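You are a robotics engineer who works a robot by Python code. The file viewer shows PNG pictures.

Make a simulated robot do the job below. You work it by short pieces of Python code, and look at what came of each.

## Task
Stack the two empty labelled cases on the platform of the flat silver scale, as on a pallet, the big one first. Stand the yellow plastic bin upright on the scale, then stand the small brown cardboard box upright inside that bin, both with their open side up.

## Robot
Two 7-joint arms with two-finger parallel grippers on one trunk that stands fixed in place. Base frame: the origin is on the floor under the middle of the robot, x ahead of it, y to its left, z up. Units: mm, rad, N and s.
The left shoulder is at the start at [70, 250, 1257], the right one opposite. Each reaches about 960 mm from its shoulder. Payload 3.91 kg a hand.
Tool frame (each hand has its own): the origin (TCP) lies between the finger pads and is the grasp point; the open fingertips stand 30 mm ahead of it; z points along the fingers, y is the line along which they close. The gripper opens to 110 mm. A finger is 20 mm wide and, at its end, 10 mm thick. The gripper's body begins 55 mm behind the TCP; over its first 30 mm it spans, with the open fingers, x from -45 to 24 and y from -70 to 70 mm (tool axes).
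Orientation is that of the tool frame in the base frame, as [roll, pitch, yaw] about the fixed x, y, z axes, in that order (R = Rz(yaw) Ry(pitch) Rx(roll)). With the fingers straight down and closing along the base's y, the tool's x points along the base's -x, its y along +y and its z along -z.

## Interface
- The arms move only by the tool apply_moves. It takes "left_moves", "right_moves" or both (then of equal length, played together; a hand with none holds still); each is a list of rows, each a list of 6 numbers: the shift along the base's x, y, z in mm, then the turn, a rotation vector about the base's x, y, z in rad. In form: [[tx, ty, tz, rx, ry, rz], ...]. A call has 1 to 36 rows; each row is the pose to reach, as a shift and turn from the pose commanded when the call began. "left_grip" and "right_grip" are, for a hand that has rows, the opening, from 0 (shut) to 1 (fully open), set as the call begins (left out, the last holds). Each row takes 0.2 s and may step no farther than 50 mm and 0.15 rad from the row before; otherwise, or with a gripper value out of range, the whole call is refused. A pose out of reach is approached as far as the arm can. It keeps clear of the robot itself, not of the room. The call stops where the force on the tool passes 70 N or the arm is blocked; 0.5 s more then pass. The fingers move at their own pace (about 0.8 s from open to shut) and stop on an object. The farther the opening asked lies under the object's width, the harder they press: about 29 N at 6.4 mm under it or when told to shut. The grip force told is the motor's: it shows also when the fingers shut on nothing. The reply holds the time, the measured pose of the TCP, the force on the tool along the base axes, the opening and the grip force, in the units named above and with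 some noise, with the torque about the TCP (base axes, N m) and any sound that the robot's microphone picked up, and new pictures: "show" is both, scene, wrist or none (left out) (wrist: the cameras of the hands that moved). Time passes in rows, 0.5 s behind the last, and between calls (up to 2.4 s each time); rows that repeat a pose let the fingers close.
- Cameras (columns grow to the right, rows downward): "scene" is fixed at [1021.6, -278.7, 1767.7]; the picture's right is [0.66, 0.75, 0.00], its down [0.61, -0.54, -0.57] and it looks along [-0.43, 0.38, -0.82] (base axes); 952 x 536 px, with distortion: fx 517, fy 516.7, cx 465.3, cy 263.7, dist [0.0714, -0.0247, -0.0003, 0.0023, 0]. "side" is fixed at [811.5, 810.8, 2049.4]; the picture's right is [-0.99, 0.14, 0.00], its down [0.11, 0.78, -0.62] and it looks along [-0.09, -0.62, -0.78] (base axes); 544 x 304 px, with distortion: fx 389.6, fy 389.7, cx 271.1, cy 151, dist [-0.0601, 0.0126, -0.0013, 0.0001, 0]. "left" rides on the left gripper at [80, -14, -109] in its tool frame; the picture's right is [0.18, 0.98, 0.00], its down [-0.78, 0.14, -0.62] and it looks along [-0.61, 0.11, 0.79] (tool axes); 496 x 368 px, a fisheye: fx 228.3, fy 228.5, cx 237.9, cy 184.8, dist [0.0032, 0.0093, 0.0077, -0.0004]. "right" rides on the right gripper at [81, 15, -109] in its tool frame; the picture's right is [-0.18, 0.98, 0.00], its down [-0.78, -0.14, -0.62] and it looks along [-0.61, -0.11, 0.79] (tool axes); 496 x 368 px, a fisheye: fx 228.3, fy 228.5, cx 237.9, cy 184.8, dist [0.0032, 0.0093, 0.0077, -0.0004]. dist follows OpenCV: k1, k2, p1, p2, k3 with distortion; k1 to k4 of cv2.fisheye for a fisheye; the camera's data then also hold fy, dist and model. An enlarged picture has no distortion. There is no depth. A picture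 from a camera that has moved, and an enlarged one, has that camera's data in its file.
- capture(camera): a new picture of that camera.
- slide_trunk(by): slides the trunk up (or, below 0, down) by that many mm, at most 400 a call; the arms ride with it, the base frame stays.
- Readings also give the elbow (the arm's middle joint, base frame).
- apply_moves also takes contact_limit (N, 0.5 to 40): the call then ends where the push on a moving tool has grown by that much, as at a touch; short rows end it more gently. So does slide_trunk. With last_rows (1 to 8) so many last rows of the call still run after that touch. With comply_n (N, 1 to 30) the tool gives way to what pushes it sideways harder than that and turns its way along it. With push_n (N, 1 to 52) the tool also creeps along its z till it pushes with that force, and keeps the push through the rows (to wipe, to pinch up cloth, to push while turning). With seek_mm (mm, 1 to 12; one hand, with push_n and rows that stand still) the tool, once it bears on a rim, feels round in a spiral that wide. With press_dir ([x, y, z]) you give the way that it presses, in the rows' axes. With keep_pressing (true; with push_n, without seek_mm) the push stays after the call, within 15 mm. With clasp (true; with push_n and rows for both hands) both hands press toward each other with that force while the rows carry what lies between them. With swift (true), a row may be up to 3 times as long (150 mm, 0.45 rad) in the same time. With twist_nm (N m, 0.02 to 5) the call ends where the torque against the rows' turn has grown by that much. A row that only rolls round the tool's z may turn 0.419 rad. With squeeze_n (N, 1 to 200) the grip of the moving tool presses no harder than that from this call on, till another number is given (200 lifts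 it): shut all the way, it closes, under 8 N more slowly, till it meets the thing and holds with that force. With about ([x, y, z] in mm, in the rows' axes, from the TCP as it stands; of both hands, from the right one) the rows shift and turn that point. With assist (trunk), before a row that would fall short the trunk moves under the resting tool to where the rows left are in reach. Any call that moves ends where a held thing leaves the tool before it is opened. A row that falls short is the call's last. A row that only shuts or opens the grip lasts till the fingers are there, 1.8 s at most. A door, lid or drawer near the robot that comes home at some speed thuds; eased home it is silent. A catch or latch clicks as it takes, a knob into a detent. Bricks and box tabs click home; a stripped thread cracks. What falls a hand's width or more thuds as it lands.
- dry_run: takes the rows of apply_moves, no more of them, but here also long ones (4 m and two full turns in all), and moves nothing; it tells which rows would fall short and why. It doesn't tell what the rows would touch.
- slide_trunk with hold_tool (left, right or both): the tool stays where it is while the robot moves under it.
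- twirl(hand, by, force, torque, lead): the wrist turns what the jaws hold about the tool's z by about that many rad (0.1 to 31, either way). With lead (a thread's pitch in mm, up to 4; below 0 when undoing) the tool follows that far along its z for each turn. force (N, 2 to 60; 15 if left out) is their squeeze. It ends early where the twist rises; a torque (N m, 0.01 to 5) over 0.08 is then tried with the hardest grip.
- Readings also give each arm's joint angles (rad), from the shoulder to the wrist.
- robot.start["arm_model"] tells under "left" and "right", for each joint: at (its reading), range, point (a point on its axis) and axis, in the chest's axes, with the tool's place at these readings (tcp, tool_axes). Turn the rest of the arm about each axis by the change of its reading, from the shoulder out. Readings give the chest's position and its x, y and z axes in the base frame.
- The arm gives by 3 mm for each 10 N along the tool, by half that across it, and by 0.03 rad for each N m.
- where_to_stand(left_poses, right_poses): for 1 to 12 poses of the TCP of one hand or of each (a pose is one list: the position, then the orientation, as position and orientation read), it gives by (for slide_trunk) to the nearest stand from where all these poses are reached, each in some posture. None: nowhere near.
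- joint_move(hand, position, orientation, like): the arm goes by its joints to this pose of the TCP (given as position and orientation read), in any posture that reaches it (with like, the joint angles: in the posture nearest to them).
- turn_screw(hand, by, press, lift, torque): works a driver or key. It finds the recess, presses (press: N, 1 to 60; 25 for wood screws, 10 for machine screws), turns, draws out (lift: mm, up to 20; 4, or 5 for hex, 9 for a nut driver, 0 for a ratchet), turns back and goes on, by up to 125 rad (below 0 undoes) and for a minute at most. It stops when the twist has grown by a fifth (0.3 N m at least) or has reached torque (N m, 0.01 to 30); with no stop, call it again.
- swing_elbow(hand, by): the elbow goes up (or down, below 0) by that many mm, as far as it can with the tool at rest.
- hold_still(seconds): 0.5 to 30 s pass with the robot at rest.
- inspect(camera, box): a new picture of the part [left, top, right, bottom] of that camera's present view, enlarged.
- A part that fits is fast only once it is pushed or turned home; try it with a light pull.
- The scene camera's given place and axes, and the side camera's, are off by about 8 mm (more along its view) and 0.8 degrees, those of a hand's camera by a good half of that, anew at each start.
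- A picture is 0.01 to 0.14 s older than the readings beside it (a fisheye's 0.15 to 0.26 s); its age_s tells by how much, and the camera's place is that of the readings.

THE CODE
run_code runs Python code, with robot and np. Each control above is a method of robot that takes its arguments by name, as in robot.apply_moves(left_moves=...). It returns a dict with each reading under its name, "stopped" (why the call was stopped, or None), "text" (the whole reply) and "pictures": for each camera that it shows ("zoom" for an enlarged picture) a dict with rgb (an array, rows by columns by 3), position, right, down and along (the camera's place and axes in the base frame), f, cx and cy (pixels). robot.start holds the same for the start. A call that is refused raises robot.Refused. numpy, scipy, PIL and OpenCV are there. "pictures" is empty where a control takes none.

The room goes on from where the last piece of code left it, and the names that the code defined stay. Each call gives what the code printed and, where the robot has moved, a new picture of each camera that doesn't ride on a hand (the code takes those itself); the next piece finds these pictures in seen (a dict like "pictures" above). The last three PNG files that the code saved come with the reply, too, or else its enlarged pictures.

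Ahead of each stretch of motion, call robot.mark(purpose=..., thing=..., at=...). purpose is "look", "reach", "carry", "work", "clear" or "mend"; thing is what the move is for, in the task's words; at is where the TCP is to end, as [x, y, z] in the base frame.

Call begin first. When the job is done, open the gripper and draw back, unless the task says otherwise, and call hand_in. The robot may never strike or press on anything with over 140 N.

Request:
begin()

```text
The code runs in /workdir/runs/start0.
time: 0.0
left_position: [555.5, 417.6, 1236.9]
left_orientation: [3.141, -0.002, 3.139]
left_force: [-0.3, -0.1, 0.3]
left_moment: [-0.02, -0.01, -0.01]
left_grip_width: 110.0
left_gripper_force: 0.0
left_joint angles: [1.597, 1.096, -1.145, 1.71, 1.649, -2.011, 0.635]
left_elbow: [267.1, 597.6, 1270.2]
right_position: [514.4, -163.6, 1281.0]
right_orientation: [-3.142, -0.002, 3.141]
right_force: [0.0, 1.2, -0.4]
right_moment: [-0.02, -0.03, -0.03]
right_grip_width: 109.7
right_gripper_force: 0.1
right_joint angles: [1.773, 0.672, -1.241, 1.852, -1.276, 1.955, -1.878]
right_elbow: [385.8, -483.8, 1328.1]
trunk travel left (down, up): [-692.0, 248.0]
chest position: [5.2, -0.2, 1256.3]
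chest axes: [[1.0, 0.0, -0.0038], [0.0, 1.0, -0.0008], [0.0038, 0.0008, 1.0]]
at 0 s; pictures: scene, side
```

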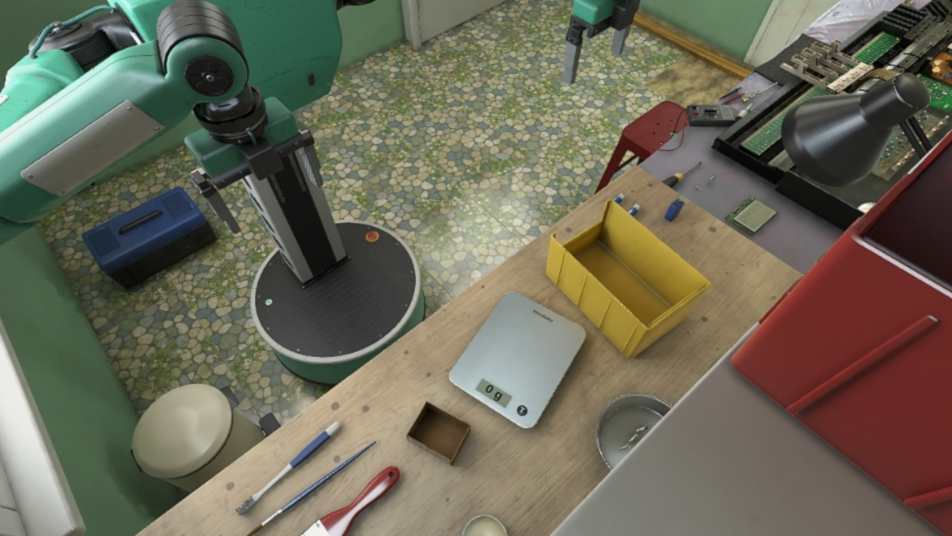

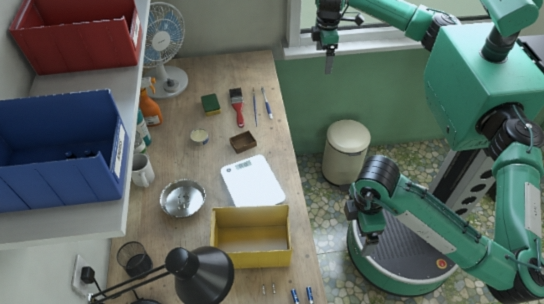

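```python
from PIL import Image
print(robot.start.keys())
print(robot.start['arm_model'])
for k,p in robot.start['pictures'].items():
    print(k,{a:b for a,b in p.items() if a!='rgb'})
z1=robot.inspect(camera='scene',box=[520,180,730,370])['pictures']['zoom']
z2=robot.inspect(camera='scene',box=[390,280,600,480])['pictures']['zoom']
z3=robot.inspect(camera='side',box=[180,110,330,290])['pictures']['zoom']
for z in (z1,z2,z3): print(z['rgb'].shape,{a:b for a,b in z.items() if a!='rgb'})
```

```text
dict_keys(['stopped', 'text', 'time', 'left_position', 'left_orientation', 'left_force', 'left_moment', 'left_grip_width', 'left_gripper_force', 'left_joint angles', 'left_elbow', 'right_position', 'right_orientation', 'right_force', 'right_moment', 'right_grip_width', 'right_gripper_force', 'right_joint angles', 'right_elbow', 'trunk travel left (down, up)', 'chest position', 'chest axes', 'pictures', 'arm_model'])
{'left': {'at': [1.59767, 1.09572, -1.14563, 1.7099, 1.64916, -2.01132, 0.63495], 'range': [[-1.15192, 2.96706], [-0.40143, 2.56563], [-2.56563, 2.56563], [0.03491, 2.51327], [-2.86234, 2.86234], [-2.00713, 2.00713], [-3.00197, 3.00197]], 'point': [[65.2, 173.4, 0.7], [65.2, 249.0, 0.8], [120.1, 355.8, 2.5], [264.1, 596.4, 15.4], [361.3, 549.3, 67.9], [543.9, 414.4, 176.2], [544.3, 414.4, 121.2]], 'axis': [[0.0, -1.0, -0.0008], [-0.0307, -0.0008, 0.9995], [-0.4573, -0.8892, -0.0147], [0.3945, -0.188, -0.8994], [-0.7259, 0.5364, -0.4305], [-0.5925, -0.8055, -0.0046], [-0.0065, -0.001, 1.0]], 'slides': [False, False, False, False, False, False, False], 'tcp': [545.2, 414.6, -13.8], 'tool_axes': [[-1.0, -0.0007, -0.0065], [-0.0007, 1.0, 0.001], [0.0065, 0.001, -1.0]]}, 'right': {'at': [1.77308, 0.67265, -1.24145, 1.85267, -1.27584, 1.9539, -1.87728], 'range': [[-1.15192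, 2.96706], [-0.40143, 2.56563], [-2.56563, 2.56563], [0.03491, 2.51327], [-2.86234, 2.86234], [-2.00713, 2.00713], [-3.00197, 3.00197]], 'point': [[65.2, -175.4, 0.4], [65.2, -251.0, 0.4], [157.1, -325.7, 19.5], [381.7, -485.4, 73.0], [432.1, -388.6, 123.0], [502.0, -166.3, 217.7], [502.4, -166.2, 162.7]], 'axis': [[0.0, -1.0, -0.0008], [0.2047, 0.0007, -0.9788], [0.7656, -0.6232, 0.1596], [-0.391, -0.2537, 0.8848], [0.2778, 0.8839, 0.3762], [-0.9533, 0.3021, -0.0059], [0.0064, 0.0007, -1.0]], 'slides': [False, False, False, False, False, False, False], 'tcp': [503.3, -166.1, 27.7], 'tool_axes': [[-1.0, 0.0005, -0.0064], [0.0005, 1.0, 0.0007], [0.0064, 0.0007, -1.0]]}}
scene {'position': array([1021.6, -278.7, 1767.7]), 'right': array([0.6617, 0.7497, 0.    ]), 'down': array([ 0.6145, -0.5423, -0.573 ]), 'along': array([-0.4296,  0.3792, -0.8195]), 'f': 517.0, 'cx': 465.3, 'cy': 263.7, 'fy': 516.7, 'dist': array([ 0.0714, -0.0247, -0.0003,  0.0023,  0.    ]), 'model': 'radial', 'age_s': 0.122}
right {'position': array([ 431.8, -149.2, 1390.7]), 'right': array([ 0.1814,  0.9834, -0.001 ]), 'down': array([ 0.7758, -0.1425,  0.6146]), 'along': array([ 0.6043, -0.1123, -0.7888]), 'f': 228.3, 'cx': 237.9, 'cy': 184.8, 'fy': 228.5, 'dist': array([ 0.0032,  0.0093,  0.0077, -0.0004]), 'model': 'fisheye', 'age_s': 0.184}
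left {'position': array([ 474.3,  401.2, 1345.9]), 'right': array([-0.1781,  0.9841, -0.001 ]), 'down': array([0.7767, 0.1412, 0.6138]), 'along': array([ 0.6041,  0.1084, -0.7894]), 'f': 228.3, 'cx': 237.9, 'cy': 184.8, 'fy': 228.5, 'dist': array([ 0.0032,  0.0093,  0.0077, -0.0004]), 'model': 'fisheye', 'age_s': 0.238}
side {'position': array([ 811.5,  810.8, 2049.4]), 'right': array([-0.9901,  0.1405,  0.    ]), 'down': array([ 0.11  ,  0.7753, -0.6219]), 'along': array([-0.0874, -0.6157, -0.7831]), 'f': 389.6, 'cx': 271.1, 'cy': 151.0, 'fy': 389.7, 'dist': array([-0.0601,  0.0126, -0.0013,  0.0001,  0.    ]), 'model': 'radial', 'age_s': 0.098}
(537, 952, 3) {'position': array([1021.6, -278.7, 1767.7]), 'right': array([0.6617, 0.7497, 0.    ]), 'down': array([ 0.6145, -0.5423, -0.573 ]), 'along': array([-0.4296,  0.3792, -0.8195]), 'f': 1464.3, 'cx': 31.3, 'cy': 236.4, 'age_s': 0.122}
(537, 952, 3) {'position': array([1021.6, -278.7, 1767.7]), 'right': array([0.6617, 0.7497, 0.    ]), 'down': array([ 0.6145, -0.5423, -0.573 ]), 'along': array([-0.4296,  0.3792, -0.8195]), 'f': 1403.3, 'cx': 396.4, 'cy': -44.2, 'age_s': 0.122}
(307, 544, 3) {'position': array([ 811.5,  810.8, 2049.4]), 'right': array([-0.9901,  0.1405,  0.    ]), 'down': array([ 0.11  ,  0.7753, -0.6219]), 'along': array([-0.0874, -0.6157, -0.7831]), 'f': 658.4, 'cx': 299.6, 'cy': 69.3, 'age_s': 0.098}
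at 0 s; pictures: 002_zoom.png, 003_zoom.png, 004_zoom.png
```

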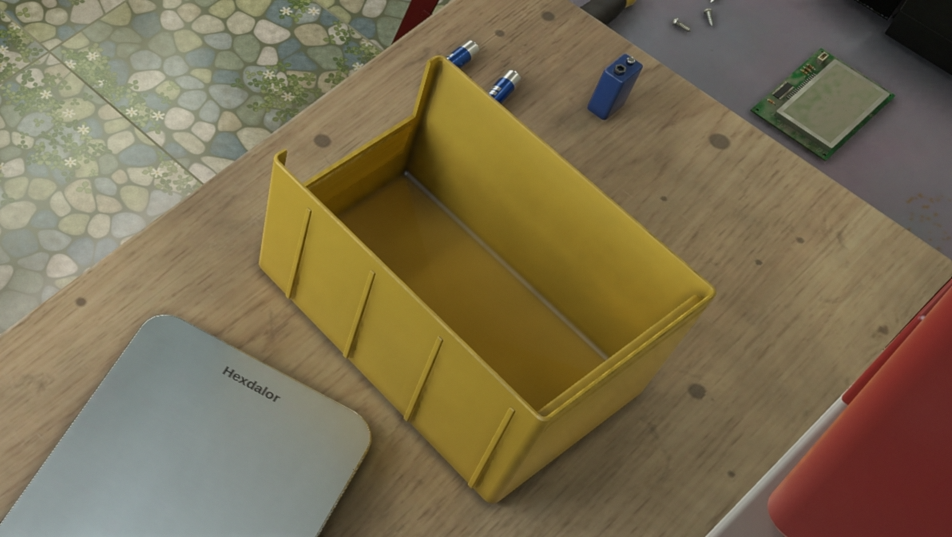

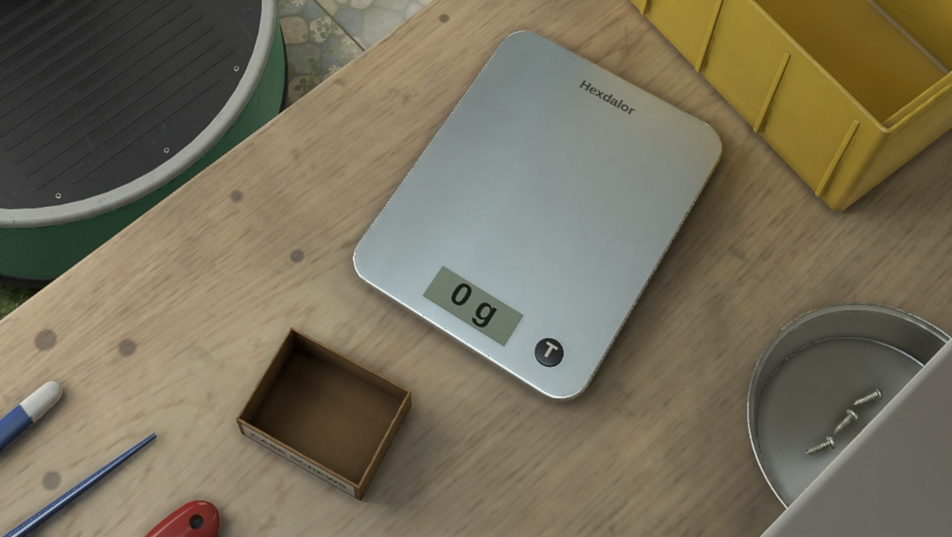

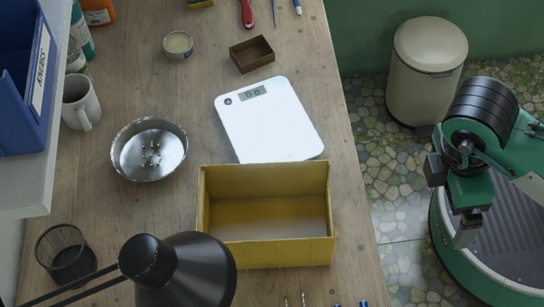

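```python
cl=robot.capture(camera='left')['pictures']['left']
cr=robot.capture(camera='right')['pictures']['right']
def sv(p,n,s=1):
    im=Image.fromarray(p['rgb'] if isinstance(p,dict) else p)
    if s!=1: im=im.resize((int(im.width*s),int(im.height*s)),Image.LANCZOS)
    im.save(n)
sv(cl,'l.png',2); sv(cr,'r.png',2)
z4=robot.inspect(camera='side',box=[200,195,305,275])['pictures']['zoom']
sv(z4,'z4.png',2)
```

```text
at 0 s; pictures: l.png, r.png, z4.png
```

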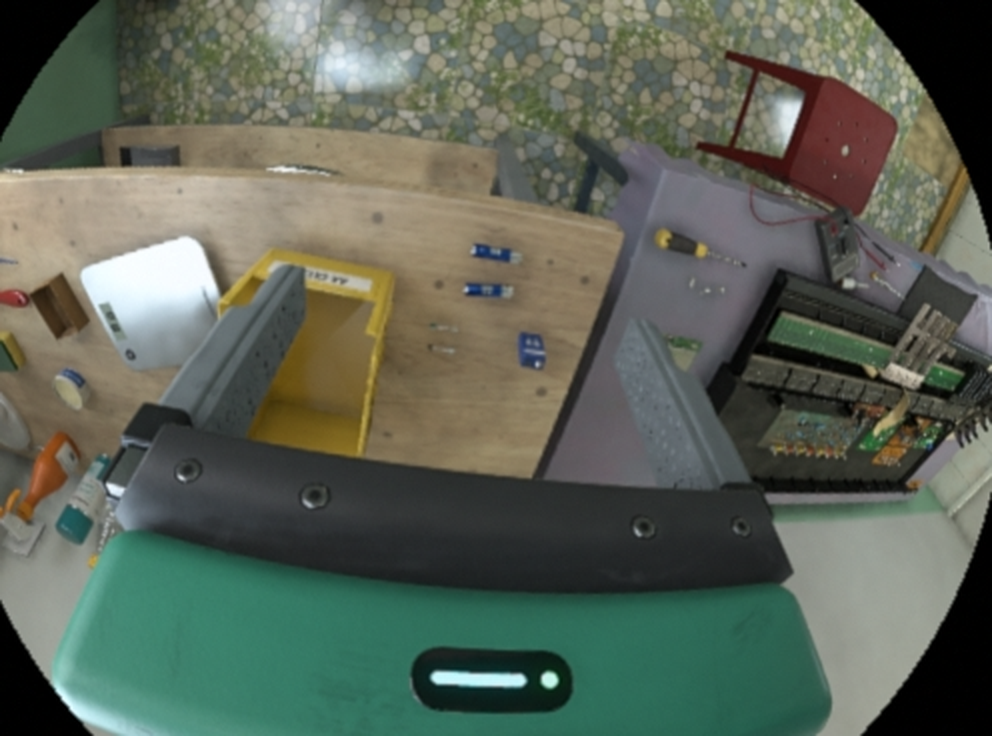

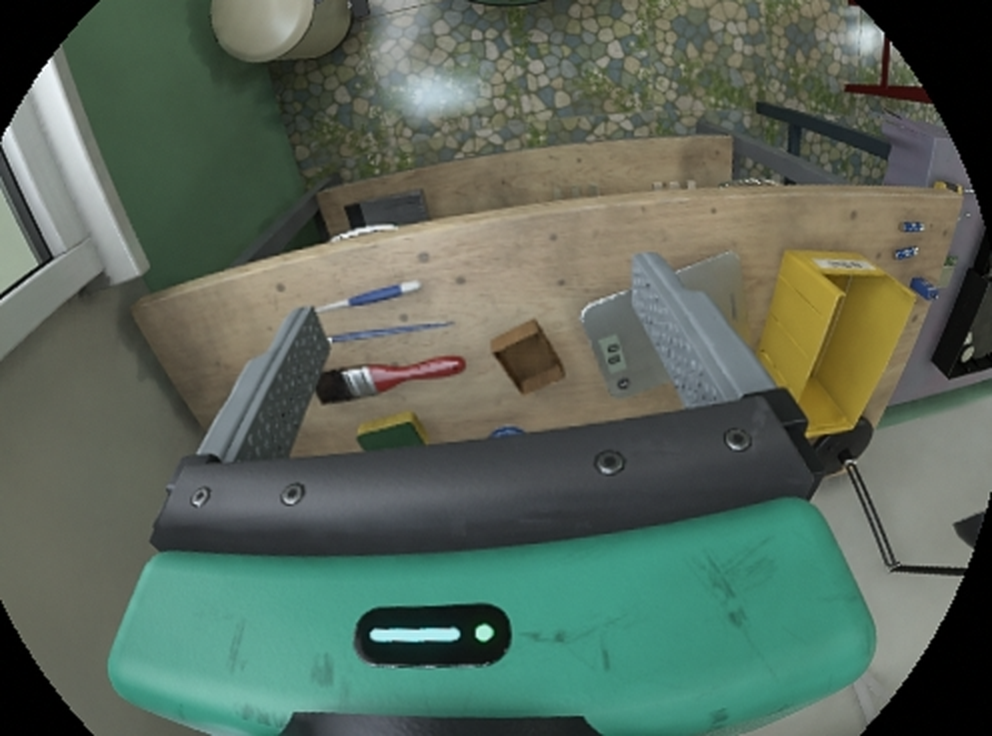

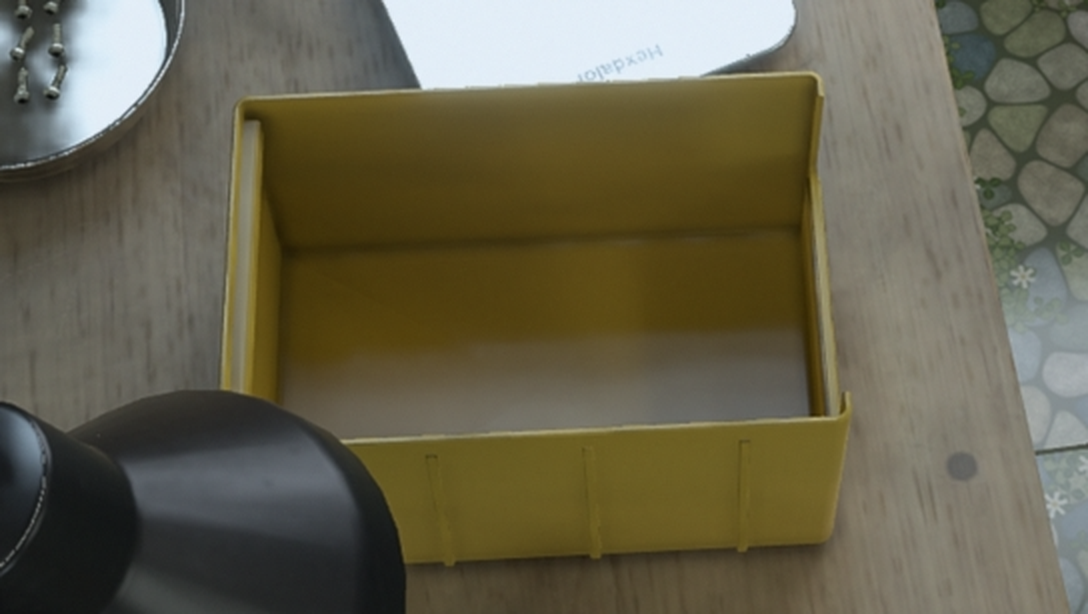

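```python
import cv2
from scipy.spatial.transform import Rotation as Rot
def ray(p,u,v):
    fy=p.get('fy',p['f'])
    K=np.array([[p['f'],0,p['cx']],[0,fy,p['cy']],[0,0,1.]])
    pt=np.array([[[u,v]]],float)
    if p.get('model')=='fisheye': x,y=cv2.fisheye.undistortPoints(pt,K,np.array(p['dist'],float))[0,0]
    elif p.get('model')=='radial': x,y=cv2.undistortPoints(pt,K,np.array(p['dist'],float))[0,0]
    else: x,y=(u-p['cx'])/p['f'],(v-p['cy'])/fy
    d=x*np.array(p['right'])+y*np.array(p['down'])+np.array(p['along'])
    return np.array(p['position'],float),d/np.linalg.norm(d)
def proj(p,X):
    X=np.atleast_2d(np.array(X,float))-np.array(p['position'])
    c=np.stack([X@p['right'],X@p['down'],X@p['along']],1)
    fy=p.get('fy',p['f'])
    K=np.array([[p['f'],0,p['cx']],[0,fy,p['cy']],[0,0,1.]])
    if p.get('model')=='fisheye': return cv2.fisheye.projectPoints(c[None],np.zeros(3),np.zeros(3),K,np.array(p['dist'],float))[0].reshape(-1,2)
    d=np.array(p['dist'],float) if p.get('model')=='radial' else np.zeros(5)
    return cv2.projectPoints(c,np.zeros(3),np.zeros(3),K,d)[0].reshape(-1,2)
def tri(*rs):
    A=np.zeros((3,3));b=np.zeros(3)
    for o,d in rs:
        M=np.eye(3)-np.outer(d,d);A+=M;b+=M@o
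    X=np.linalg.solve(A,b)
    return X.round(1),[round(float(np.linalg.norm(np.cross(X-o,d))),1) for o,d in rs]
def onz(r,z):
    o,d=r; return (o+d*(z-o[2])/d[2]).round(1)
z5=robot.inspect(camera='side',box=[205,122,305,212])['pictures']['zoom']
sv(z5,'z5.png',2)
z6=robot.inspect(camera='right',box=[225,115,385,210])['pictures']['zoom']
sv(z6,'z6.png',2)
z7=robot.inspect(camera='right',box=[360,100,490,230])['pictures']['zoom']
sv(z7,'z7.png',2)
for z in (z5,z6,z7): print(z['rgb'].shape,{a:b for a,b in z.items() if a!='rgb'})
print('top front -y',tri(ray(z1,277,157),ray(z4,817/2,75/2)))
print('top front +y',tri(ray(z1,438,57),ray(z4,846/2,417/2)))
print('top back -y',tri(ray(z1,541,421),ray(z4,240/2,101/2)))
```

```text
(307, 544, 3) {'position': array([ 811.5,  810.8, 2049.4]), 'right': array([-0.9901,  0.1405,  0.    ]), 'down': array([ 0.11  ,  0.7753, -0.6219]), 'along': array([-0.0874, -0.6157, -0.7831]), 'f': 1326.1, 'cx': 326.9, 'cy': 98.8, 'age_s': 0.098}
(496, 496, 3) {'position': array([ 431.8, -149.2, 1390.7]), 'right': array([ 0.1814,  0.9834, -0.001 ]), 'down': array([ 0.7758, -0.1425,  0.6146]), 'along': array([ 0.6043, -0.1123, -0.7888]), 'f': 594.3, 'cx': 34.7, 'cy': 319.0, 'age_s': 0.184}
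(496, 496, 3) {'position': array([ 431.8, -149.2, 1390.7]), 'right': array([ 0.1814,  0.9834, -0.001 ]), 'down': array([ 0.7758, -0.1425,  0.6146]), 'along': array([ 0.6043, -0.1123, -0.7888]), 'f': 199.8, 'cx': 67.4, 'cy': 428.3, 'age_s': 0.184}
top front -y (array([ 682.6,  223.1, 1026.7]), [7.9, 7.9])
top front +y (array([ 696.3,  367.1, 1027.4]), [7.7, 7.7])
top back -y (array([ 911.6,  198.2, 1021.8]), [8.2, 8.2])
at 0 s; pictures: z5.png, z6.png, z7.png
```

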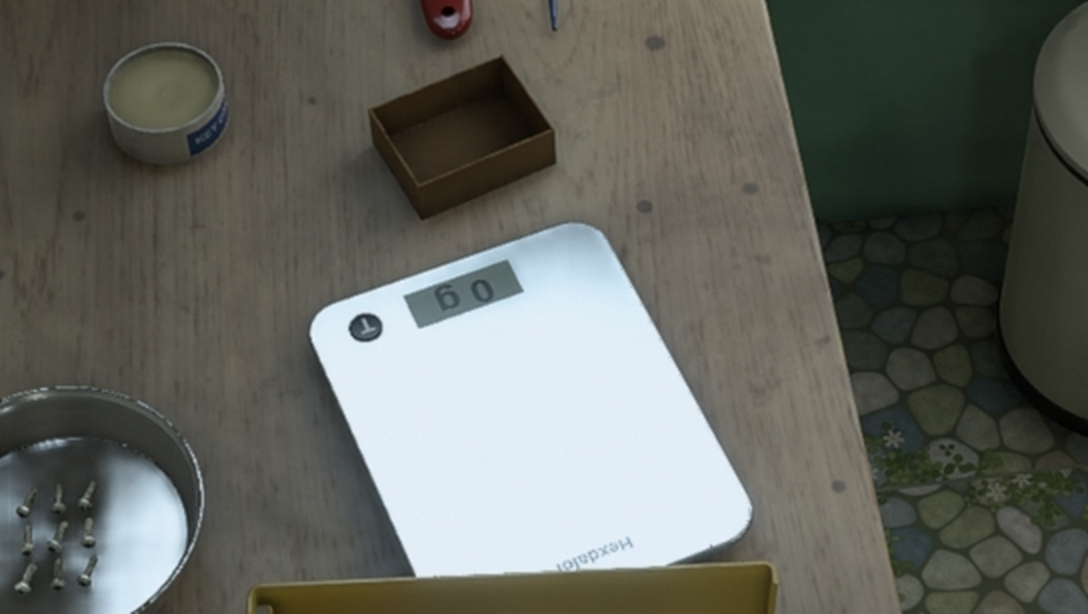

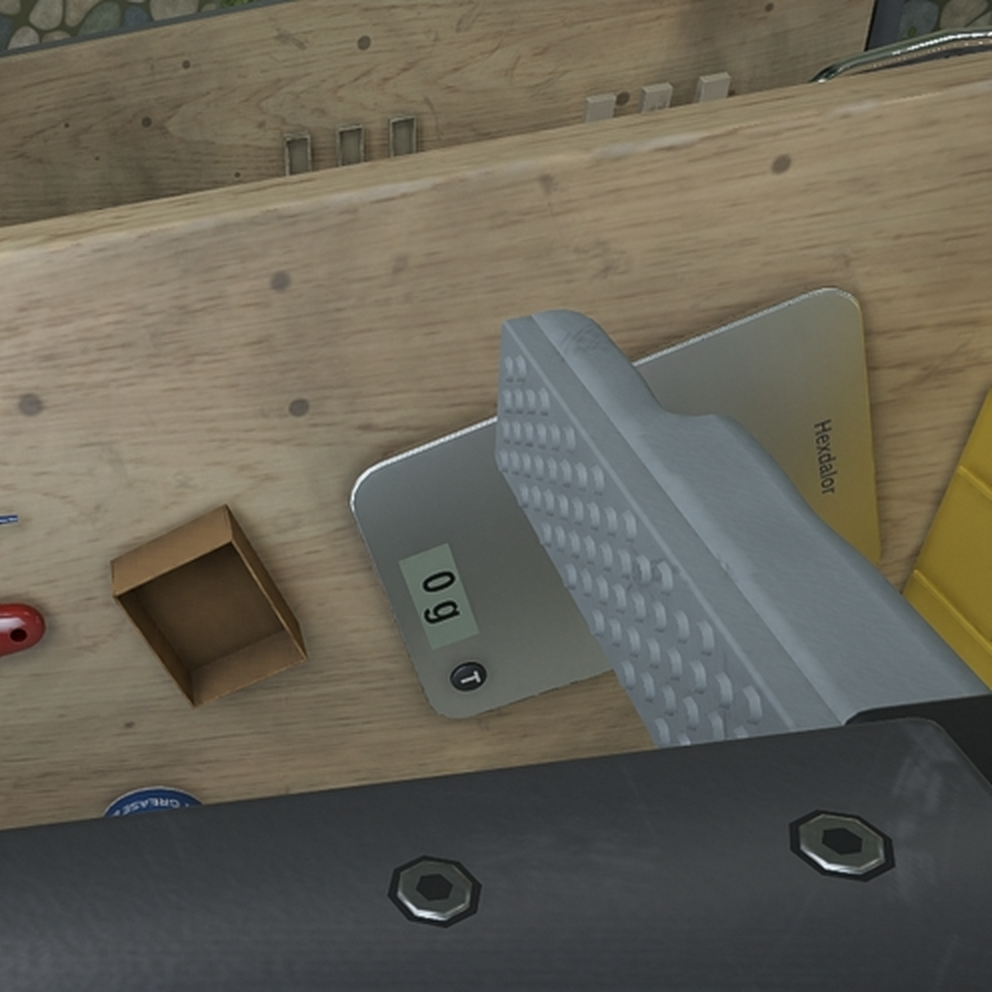

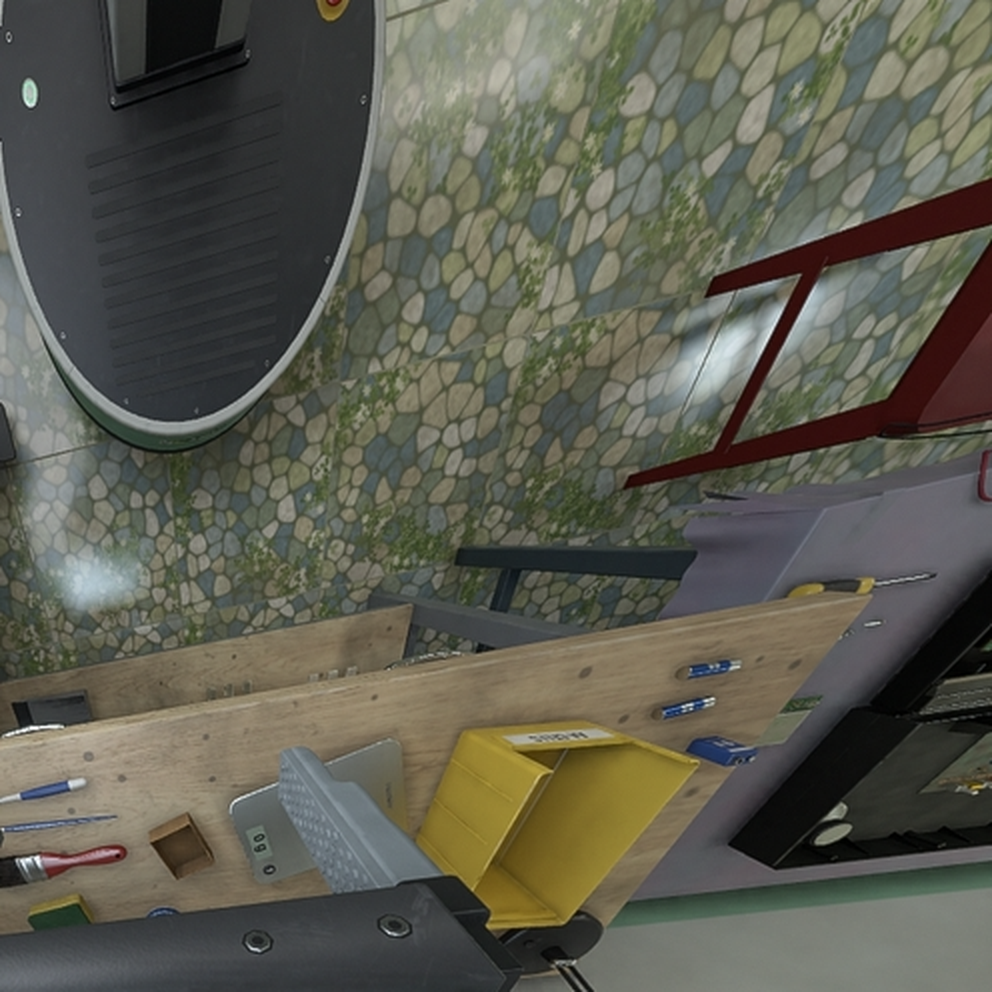

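```python
z8=robot.inspect(camera='left',box=[100,85,320,230])['pictures']['zoom']
sv(z8,'z8.png',2)
z9=robot.inspect(camera='side',box=[235,235,335,304])['pictures']['zoom']
sv(z9,'z9.png',2)
z10=robot.inspect(camera='left',box=[130,95,280,200])['pictures']['zoom']
sv(z10,'z10.png',2)
```

```text
at 0 s; pictures: z8.png, z9.png, z10.png
```

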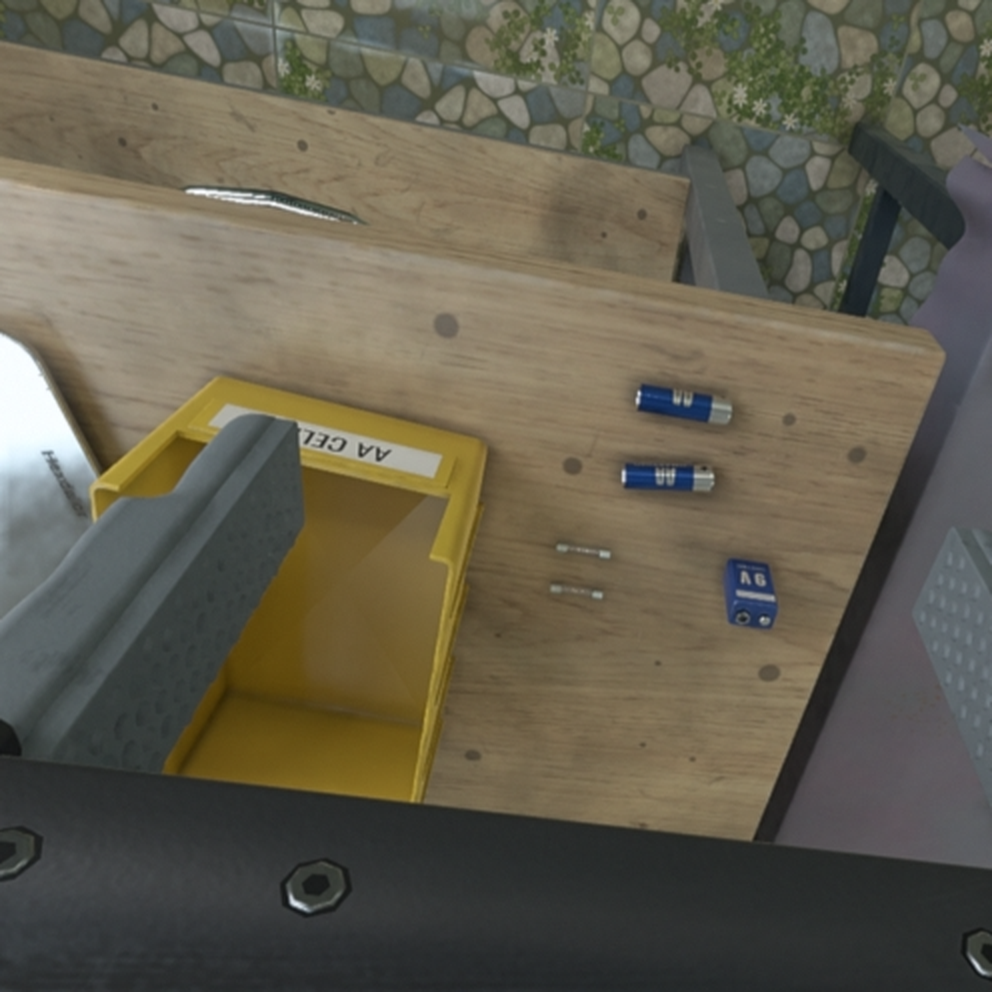

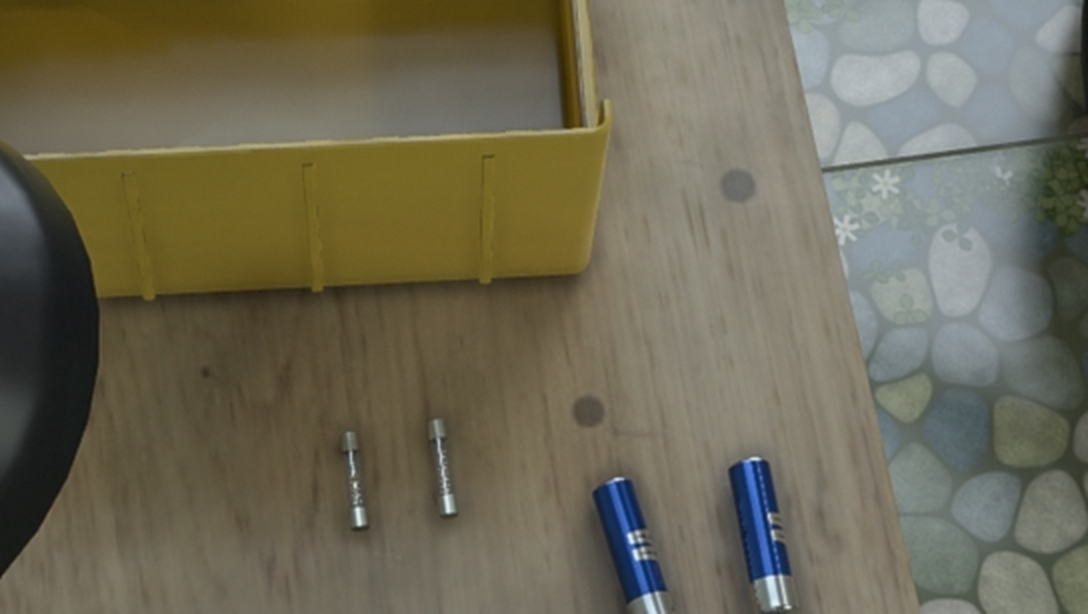

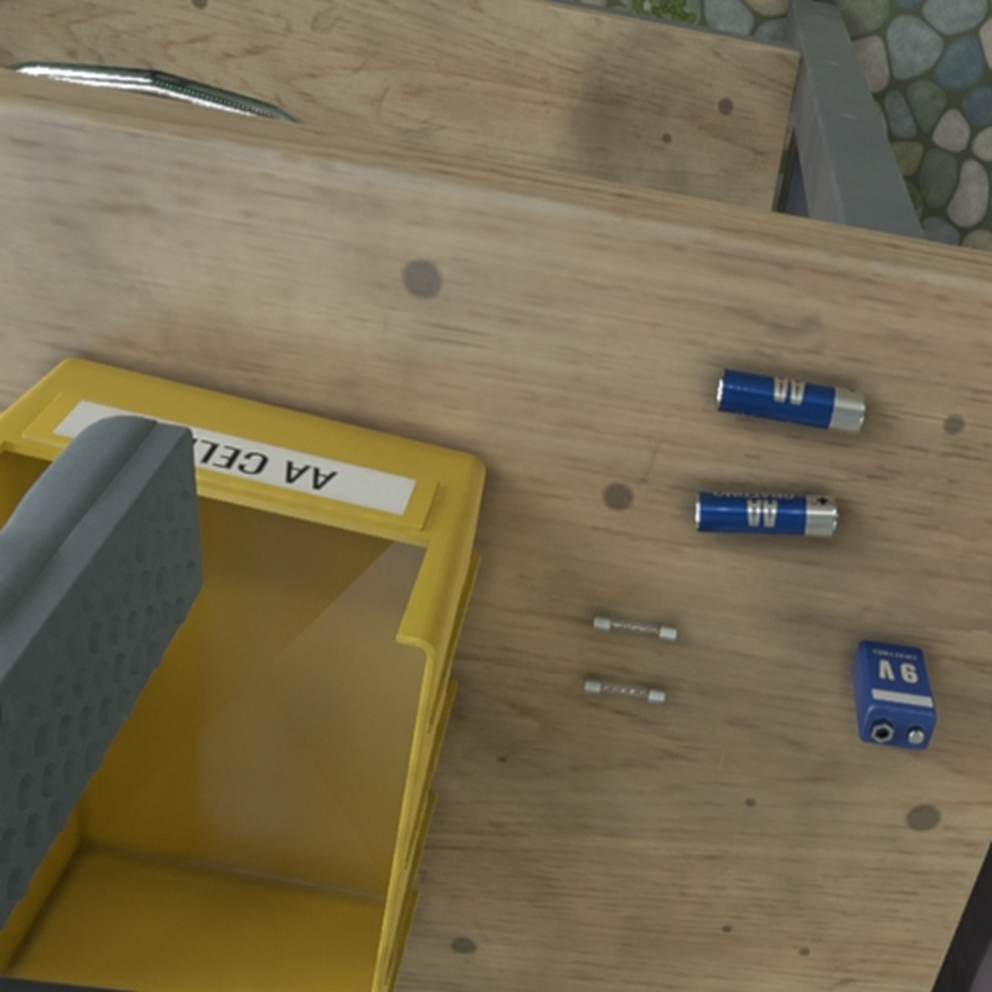

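```python
z11=robot.inspect(camera='scene',box=[180,130,340,245])['pictures']['zoom']
z12=robot.inspect(camera='scene',box=[540,0,660,95])['pictures']['zoom']
z13=robot.inspect(camera='scene',box=[400,395,480,470])['pictures']['zoom']
for z,c in ((z11,robot.start['right_position']),(z12,robot.start['left_position'])):
    for s in (-1,1):
        P=[np.array(c)+[dx,s*dy,-30] for dx in (-10,10) for dy in (55,65)]
        print(proj(z,P).round(1).tolist())
```

```text
[[348.8, 425.7], [315.2, 444.3], [383.4, 468.3], [349.6, 487.4]]
[[693.8, 233.5], [723.2, 217.1], [730.6, 271.2], [760.1, 254.4]]
[[259.3, 445.0], [236.9, 458.5], [308.3, 475.8], [285.9, 489.5]]
[[494.1, 303.9], [514.5, 291.7], [543.1, 331.9], [563.5, 319.5]]
at 0 s; pictures: 014_zoom.png, 015_zoom.png, 016_zoom.png
```

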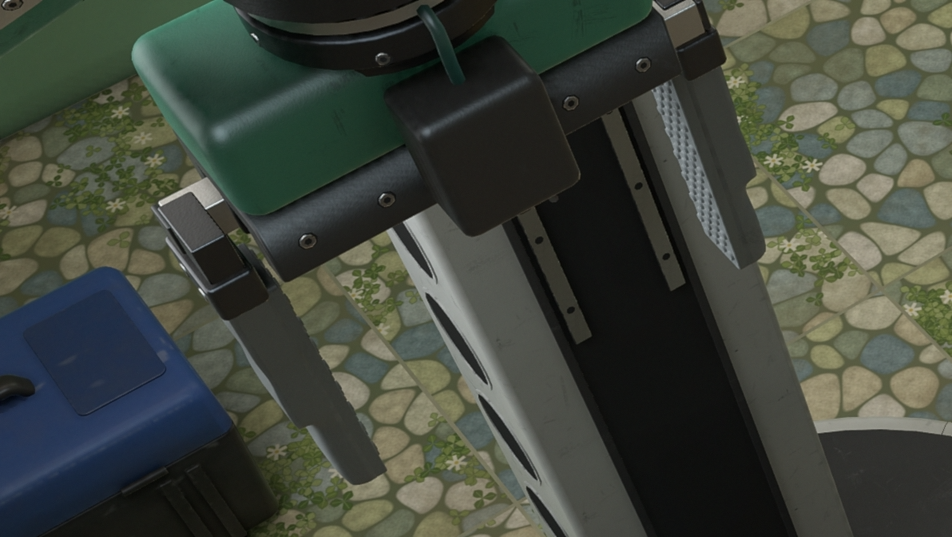

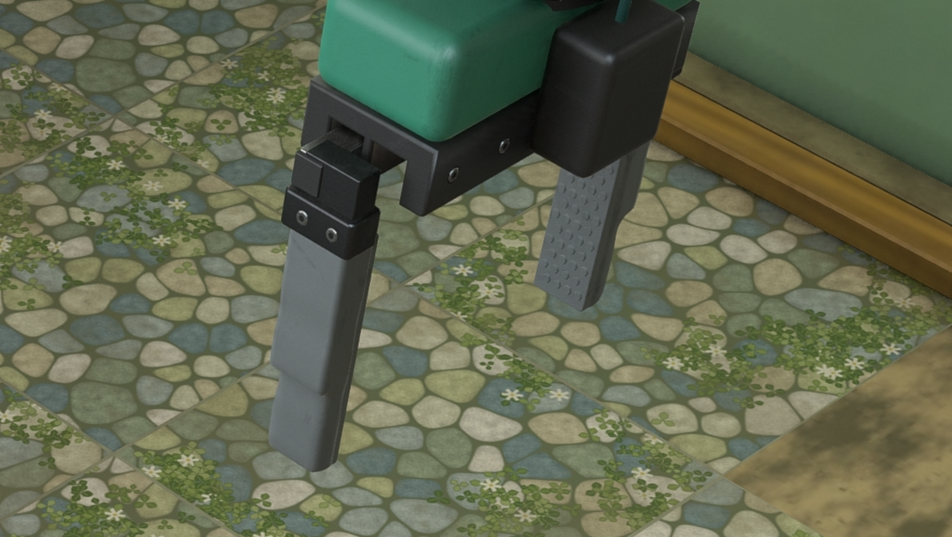

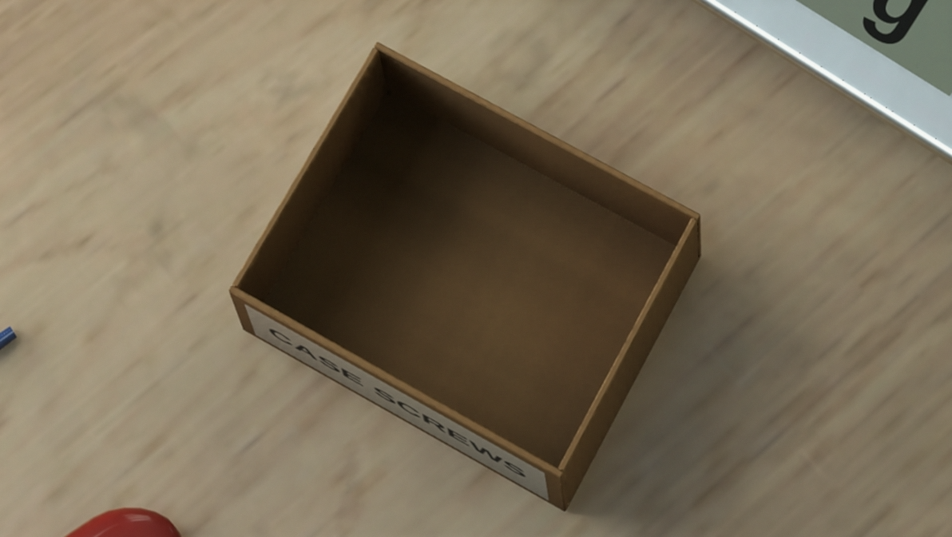

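```python
from scipy.optimize import least_squares
P={'z1':(z1,'scene',1),'z2':(z2,'scene',1),'z4':(z4,'side',2),'z5':(z5,'side',2),'z6':(z6,'right',2),'z7':(z7,'right',2),'z8':(z8,'left',2),'z9':(z9,'side',2),'z10':(z10,'left',2),'z11':(z11,'scene',1),'z12':(z12,'scene',1),'z13':(z13,'scene',1)}
obs={
'K1':dict(z1=(322,141),z4=(961,466),z8=(446,325),z9=(738,186),z10=(422,278),z7=(584,673)),
'K2':dict(z9=(588,411),z8=(572,465),z10=(618,496)),
'K3':dict(z8=(856,455),z1=(548,16),z7=(794,665)),
'K4':dict(z8=(789,419),z1=(499,33),z10=(954,424)),
'K5':dict(z8=(769,673),z1=(719,142),z10=(923,818)),
'K6':dict(z8=(472,755),z1=(697,391),z10=(463,945)),
'K7':dict(z1=(81,301),z2=(443,18),z5=(839,487),z6=(781,163),z7=(374,697)),
'K8':dict(z2=(297,256),z5=(645,206),z6=(299,407)),
'K9':dict(z2=(236,196),z5=(750,188),z6=(280,281)),
'K10':dict(z2=(127,347),z5=(655,43),z6=(30,404)),
'K11':dict(z1=(664,198),z8=(658,663)),
'K12':dict(z1=(759,262),z8=(643,745)),
'T':dict(z2=(549,352),z5=(366,327),z6=(468,677)),
'D1':dict(z2=(443,266),z5=(523,292),z6=(449,544)),
'D2':dict(z2=(523,315),z5=(418,328),z6=(479,634)),
'D3':dict(z2=(504,346),z5=(404,295),z6=(431,650)),
'D4':dict(z2=(423,295),z5=(509,260),z6=(399,560)),
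'B1':dict(z13=(377,43),z5=(554,129),z6=(234,540)),
'B2':dict(z13=(700,215),z5=(419,186),z6=(307,658)),
'B3':dict(z13=(562,475),z5=(370,109),z6=(195,706)),
'B4':dict(z13=(230,290),z5=(502,56),z6=(113,595)),
'Ylip':dict(z1=(428,62),z9=(606,100),z10=(398,637)),
}
L0=np.array(robot.start['left_position']);R0=np.array(robot.start['right_position'])
known=[(L0+[-10,55,-30],'z12',(534,284)),(L0+[10,55,-30],'z12',(582,311)),(R0+[10,55,-30],'z11',(740,268)),(R0+[10,-55,-30],'z11',(386,471)),
 (R0+[-10,55,-30],'z6',(503,321)),(R0+[10,55,-30],'z6',(497,466)),(L0+[-10,-55,-30],'z10',(191,428)),(L0+[10,-55,-30],'z10',(203,584)),(L0+[-10,55,-30],'z8',(951,530)),(L0+[10,55,-30],'z8',(914,620))]
cams=['scene','side','left','right']
def corr(p,c):
    B=np.stack([p['right'],p['down'],p['along']],1)
    B2=B@Rot.from_rotvec(c[3:]).as_matrix()
    q=dict(p);q['position']=np.array(p['position'])+B@c[:3];q['right'],q['down'],q['along']=B2.T
    return q
def px(k,uv):
    s=P[k][2]; return ((np.array(uv,float)+.5)/s-.5)
def solve():
    global C,X,ZT
    names=list(obs)
    X0=[tri(*[ray(P[k][0],*px(k,uv)) for k,uv in obs[n].items()])[0] for n in names]
    def res(x):
        C={c:x[6*i:6*i+6] for i,c in enumerate(cams)}
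        Q={k:corr(v[0],C[v[1]]) for k,v in P.items()}
        r=[]
        for c in cams:
            s=1 if c in('scene','side') else .55
            r+=list(C[c][:3]/(np.array([5,5,8])*s))+list(C[c][3:]/(0.009*s))
        for i,n in enumerate(names):
            Xp=x[25+3*i:28+3*i]
            for k,uv in obs[n].items():
                r+=list((proj(Q[k],Xp)[0]-px(k,uv))/max(0.7,Q[k]['f']*(0.0007 if P[k][1] in('scene','side') else 0.002)))
            if n[0]=='K': r.append((Xp[2]-x[24])/0.3)
        for Xp,k,uv in known:
            d=np.linalg.norm(Xp-Q[k]['position'])
            r+=list((proj(Q[k],Xp)[0]-px(k,uv))/(Q[k]['f']*1.5/d))
        return np.array(r)
    x0=np.r_[np.zeros(24),900,np.ravel(X0)]
    s=least_squares(res,x0,x_scale='jac',loss='soft_l1')
    C={c:s.x[6*i:6*i+6] for i,c in enumerate(cams)};ZT=s.x[24]
    X={n:s.x[25+3*i:28+3*i] for i,n in enumerate(names)}
    print('cost',s.cost,len(s.fun),'max',np.abs(s.fun).max(),'table',ZT)
    for c in cams: print(c,C[c][:3].round(1),np.degrees(C[c][3:]).round(2))
    for n in names: print(n,X[n].round(1))
    print(s.fun[-2*len(known):].round(1))
solve()
def R_(k,u,v): return ray(corr(P[k][0],C[P[k][1]]),*px(k,(u,v)))
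```

```text
cost 14.368779457943614 194 max 2.0109575083378033 table 898.7856290791125
scene [ 6.5 -5.8  7.2] [-0.45 -0.87 -0.11]
side [-3.   0.2 -0.4] [ 0.01 -0.28  0.17]
left [ 3.7 -2.2  8.8] [-0.1   0.08  0.18]
right [1.1 2.5 7.3] [ 0.1   0.26 -0.14]
K1 [640.3 334.8 898.7]
K2 [706.6 407.3 898.8]
K3 [672.8 562.3 898.8]
K4 [658.7 519.1 898.8]
K5 [836.1 556.1 898.8]
K6 [949.1 365.5 898.8]
K7 [626.2 104.1 898.8]
K8 [699.3 -90.4 898.8]
K9 [639.3 -94.8 898.8]
K10 [ 676.5 -209.2  898.8]
K11 [840.1 481.7 898.8]
K12 [917.3 485.2 898.8]
T [857.  -16.7 918. ]
D1 [772.8 -28.1 917.4]
D2 [829.7 -12.3 917.9]
D3 [835.9 -34.9 917.7]
D4 [778.5 -50.5 916.8]
B1 [ 744.3 -127.8  929.4]
B2 [821.7 -98.3 928.5]
B3 [ 844.  -157.   927.9]
B4 [ 766.5 -186.8  928. ]
Ylip [ 695.5  351.6 1022.4]
[-0.3 -0.3  0.1 -0.   0.1  0.1  1.  -0.6 -0.3  0.5 -0.3  0.4  0.8  0.
  0.8  0.6 -0.1 -0.6 -0.6 -0.6]
at 0 s; pictures: none, as the robot has not moved
```

```python
def ortho(p,z,x0,x1,y0,y1,s=2.):
    xs=np.arange(x0,x1,1/s);ys=np.arange(y1,y0,-1/s)
    G=np.stack(list(np.meshgrid(xs,ys))+[np.full((len(ys),len(xs)),z)],-1)
    uv=proj(p,G.reshape(-1,3)).reshape(len(ys),len(xs),2).astype(np.float32)
    im=cv2.remap(p['rgb'],uv[...,0],uv[...,1],cv2.INTER_CUBIC).copy()
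    ov=im.copy()
    for x in range(int(np.ceil(x0/50))*50,int(x1),50):
        cv2.line(ov,(int((x-x0)*s),0),(int((x-x0)*s),im.shape[0]),(255,0,0),1);cv2.putText(im,str(x),(int((x-x0)*s)+2,12),0,.45,(255,255,255),1);cv2.putText(ov,str(x),(int((x-x0)*s)+2,12),0,.45,(255,255,255),1)
    for y in range(int(np.ceil(y0/50))*50,int(y1),50):
        cv2.line(ov,(0,int((y1-y)*s)),(im.shape[1],int((y1-y)*s)),(255,0,0),1);cv2.putText(im,str(y),(2,int((y1-y)*s)-2),0,.45,(255,255,255),1);cv2.putText(ov,str(y),(2,int((y1-y)*s)-2),0,.45,(255,255,255),1)
    return cv2.addWeighted(im,.65,ov,.35,0)
Q=lambda k:corr(P[k][0],C[P[k][1]])
sv(ortho(Q('z2'),917.5,620,920,-100,220,3),'o1.png')
a=ortho(Q('z1'),1022.4,650,970,170,400,2.5);b=ortho(Q('z4'),1022.4,650,970,170,400,2.5)
sv(np.vstack([a,b]),'o2.png')
print('top front -y',tri(R_('z1',277,157),R_('z4',817,75)))
print('top front +y',tri(R_('z1',438,57),R_('z4',846,417),R_('z10',432,648)))
print('top back -y',tri(R_('z1',541,421),R_('z4',240,101)))
print('top back +y',onz(R_('z1',713,291),1022))
print('bottom',onz(R_('z1',260,265),899),onz(R_('z1',494,503),899),onz(R_('z4',830,541),899),onz(R_('z10',70,359),899),onz(R_('z10',483,458),899))
z14=robot.inspect(camera='side',box=[0,0,330,304])['pictures']['zoom'];P['z14']=(z14,'side',2)
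sv(z14,'z14.png',2)
```

```text
top front -y (array([ 684.3,  217. , 1023.5]), [0.5, 0.5])
top front +y (array([ 697.3,  360.9, 1022.1]), [1.1, 0.1, 1.0])
top back -y (array([ 912.8,  194.1, 1020.9]), [0.3, 0.3])
top back +y [ 925.6  339.7 1022. ]
bottom [687.5 219.6 899. ] [911.9 200.6 899. ] [698.8 358.5 899. ] [688.3 219.3 899. ] [700.2 358.6 899. ]
at 0 s; pictures: o1.png, o2.png, z14.png
```

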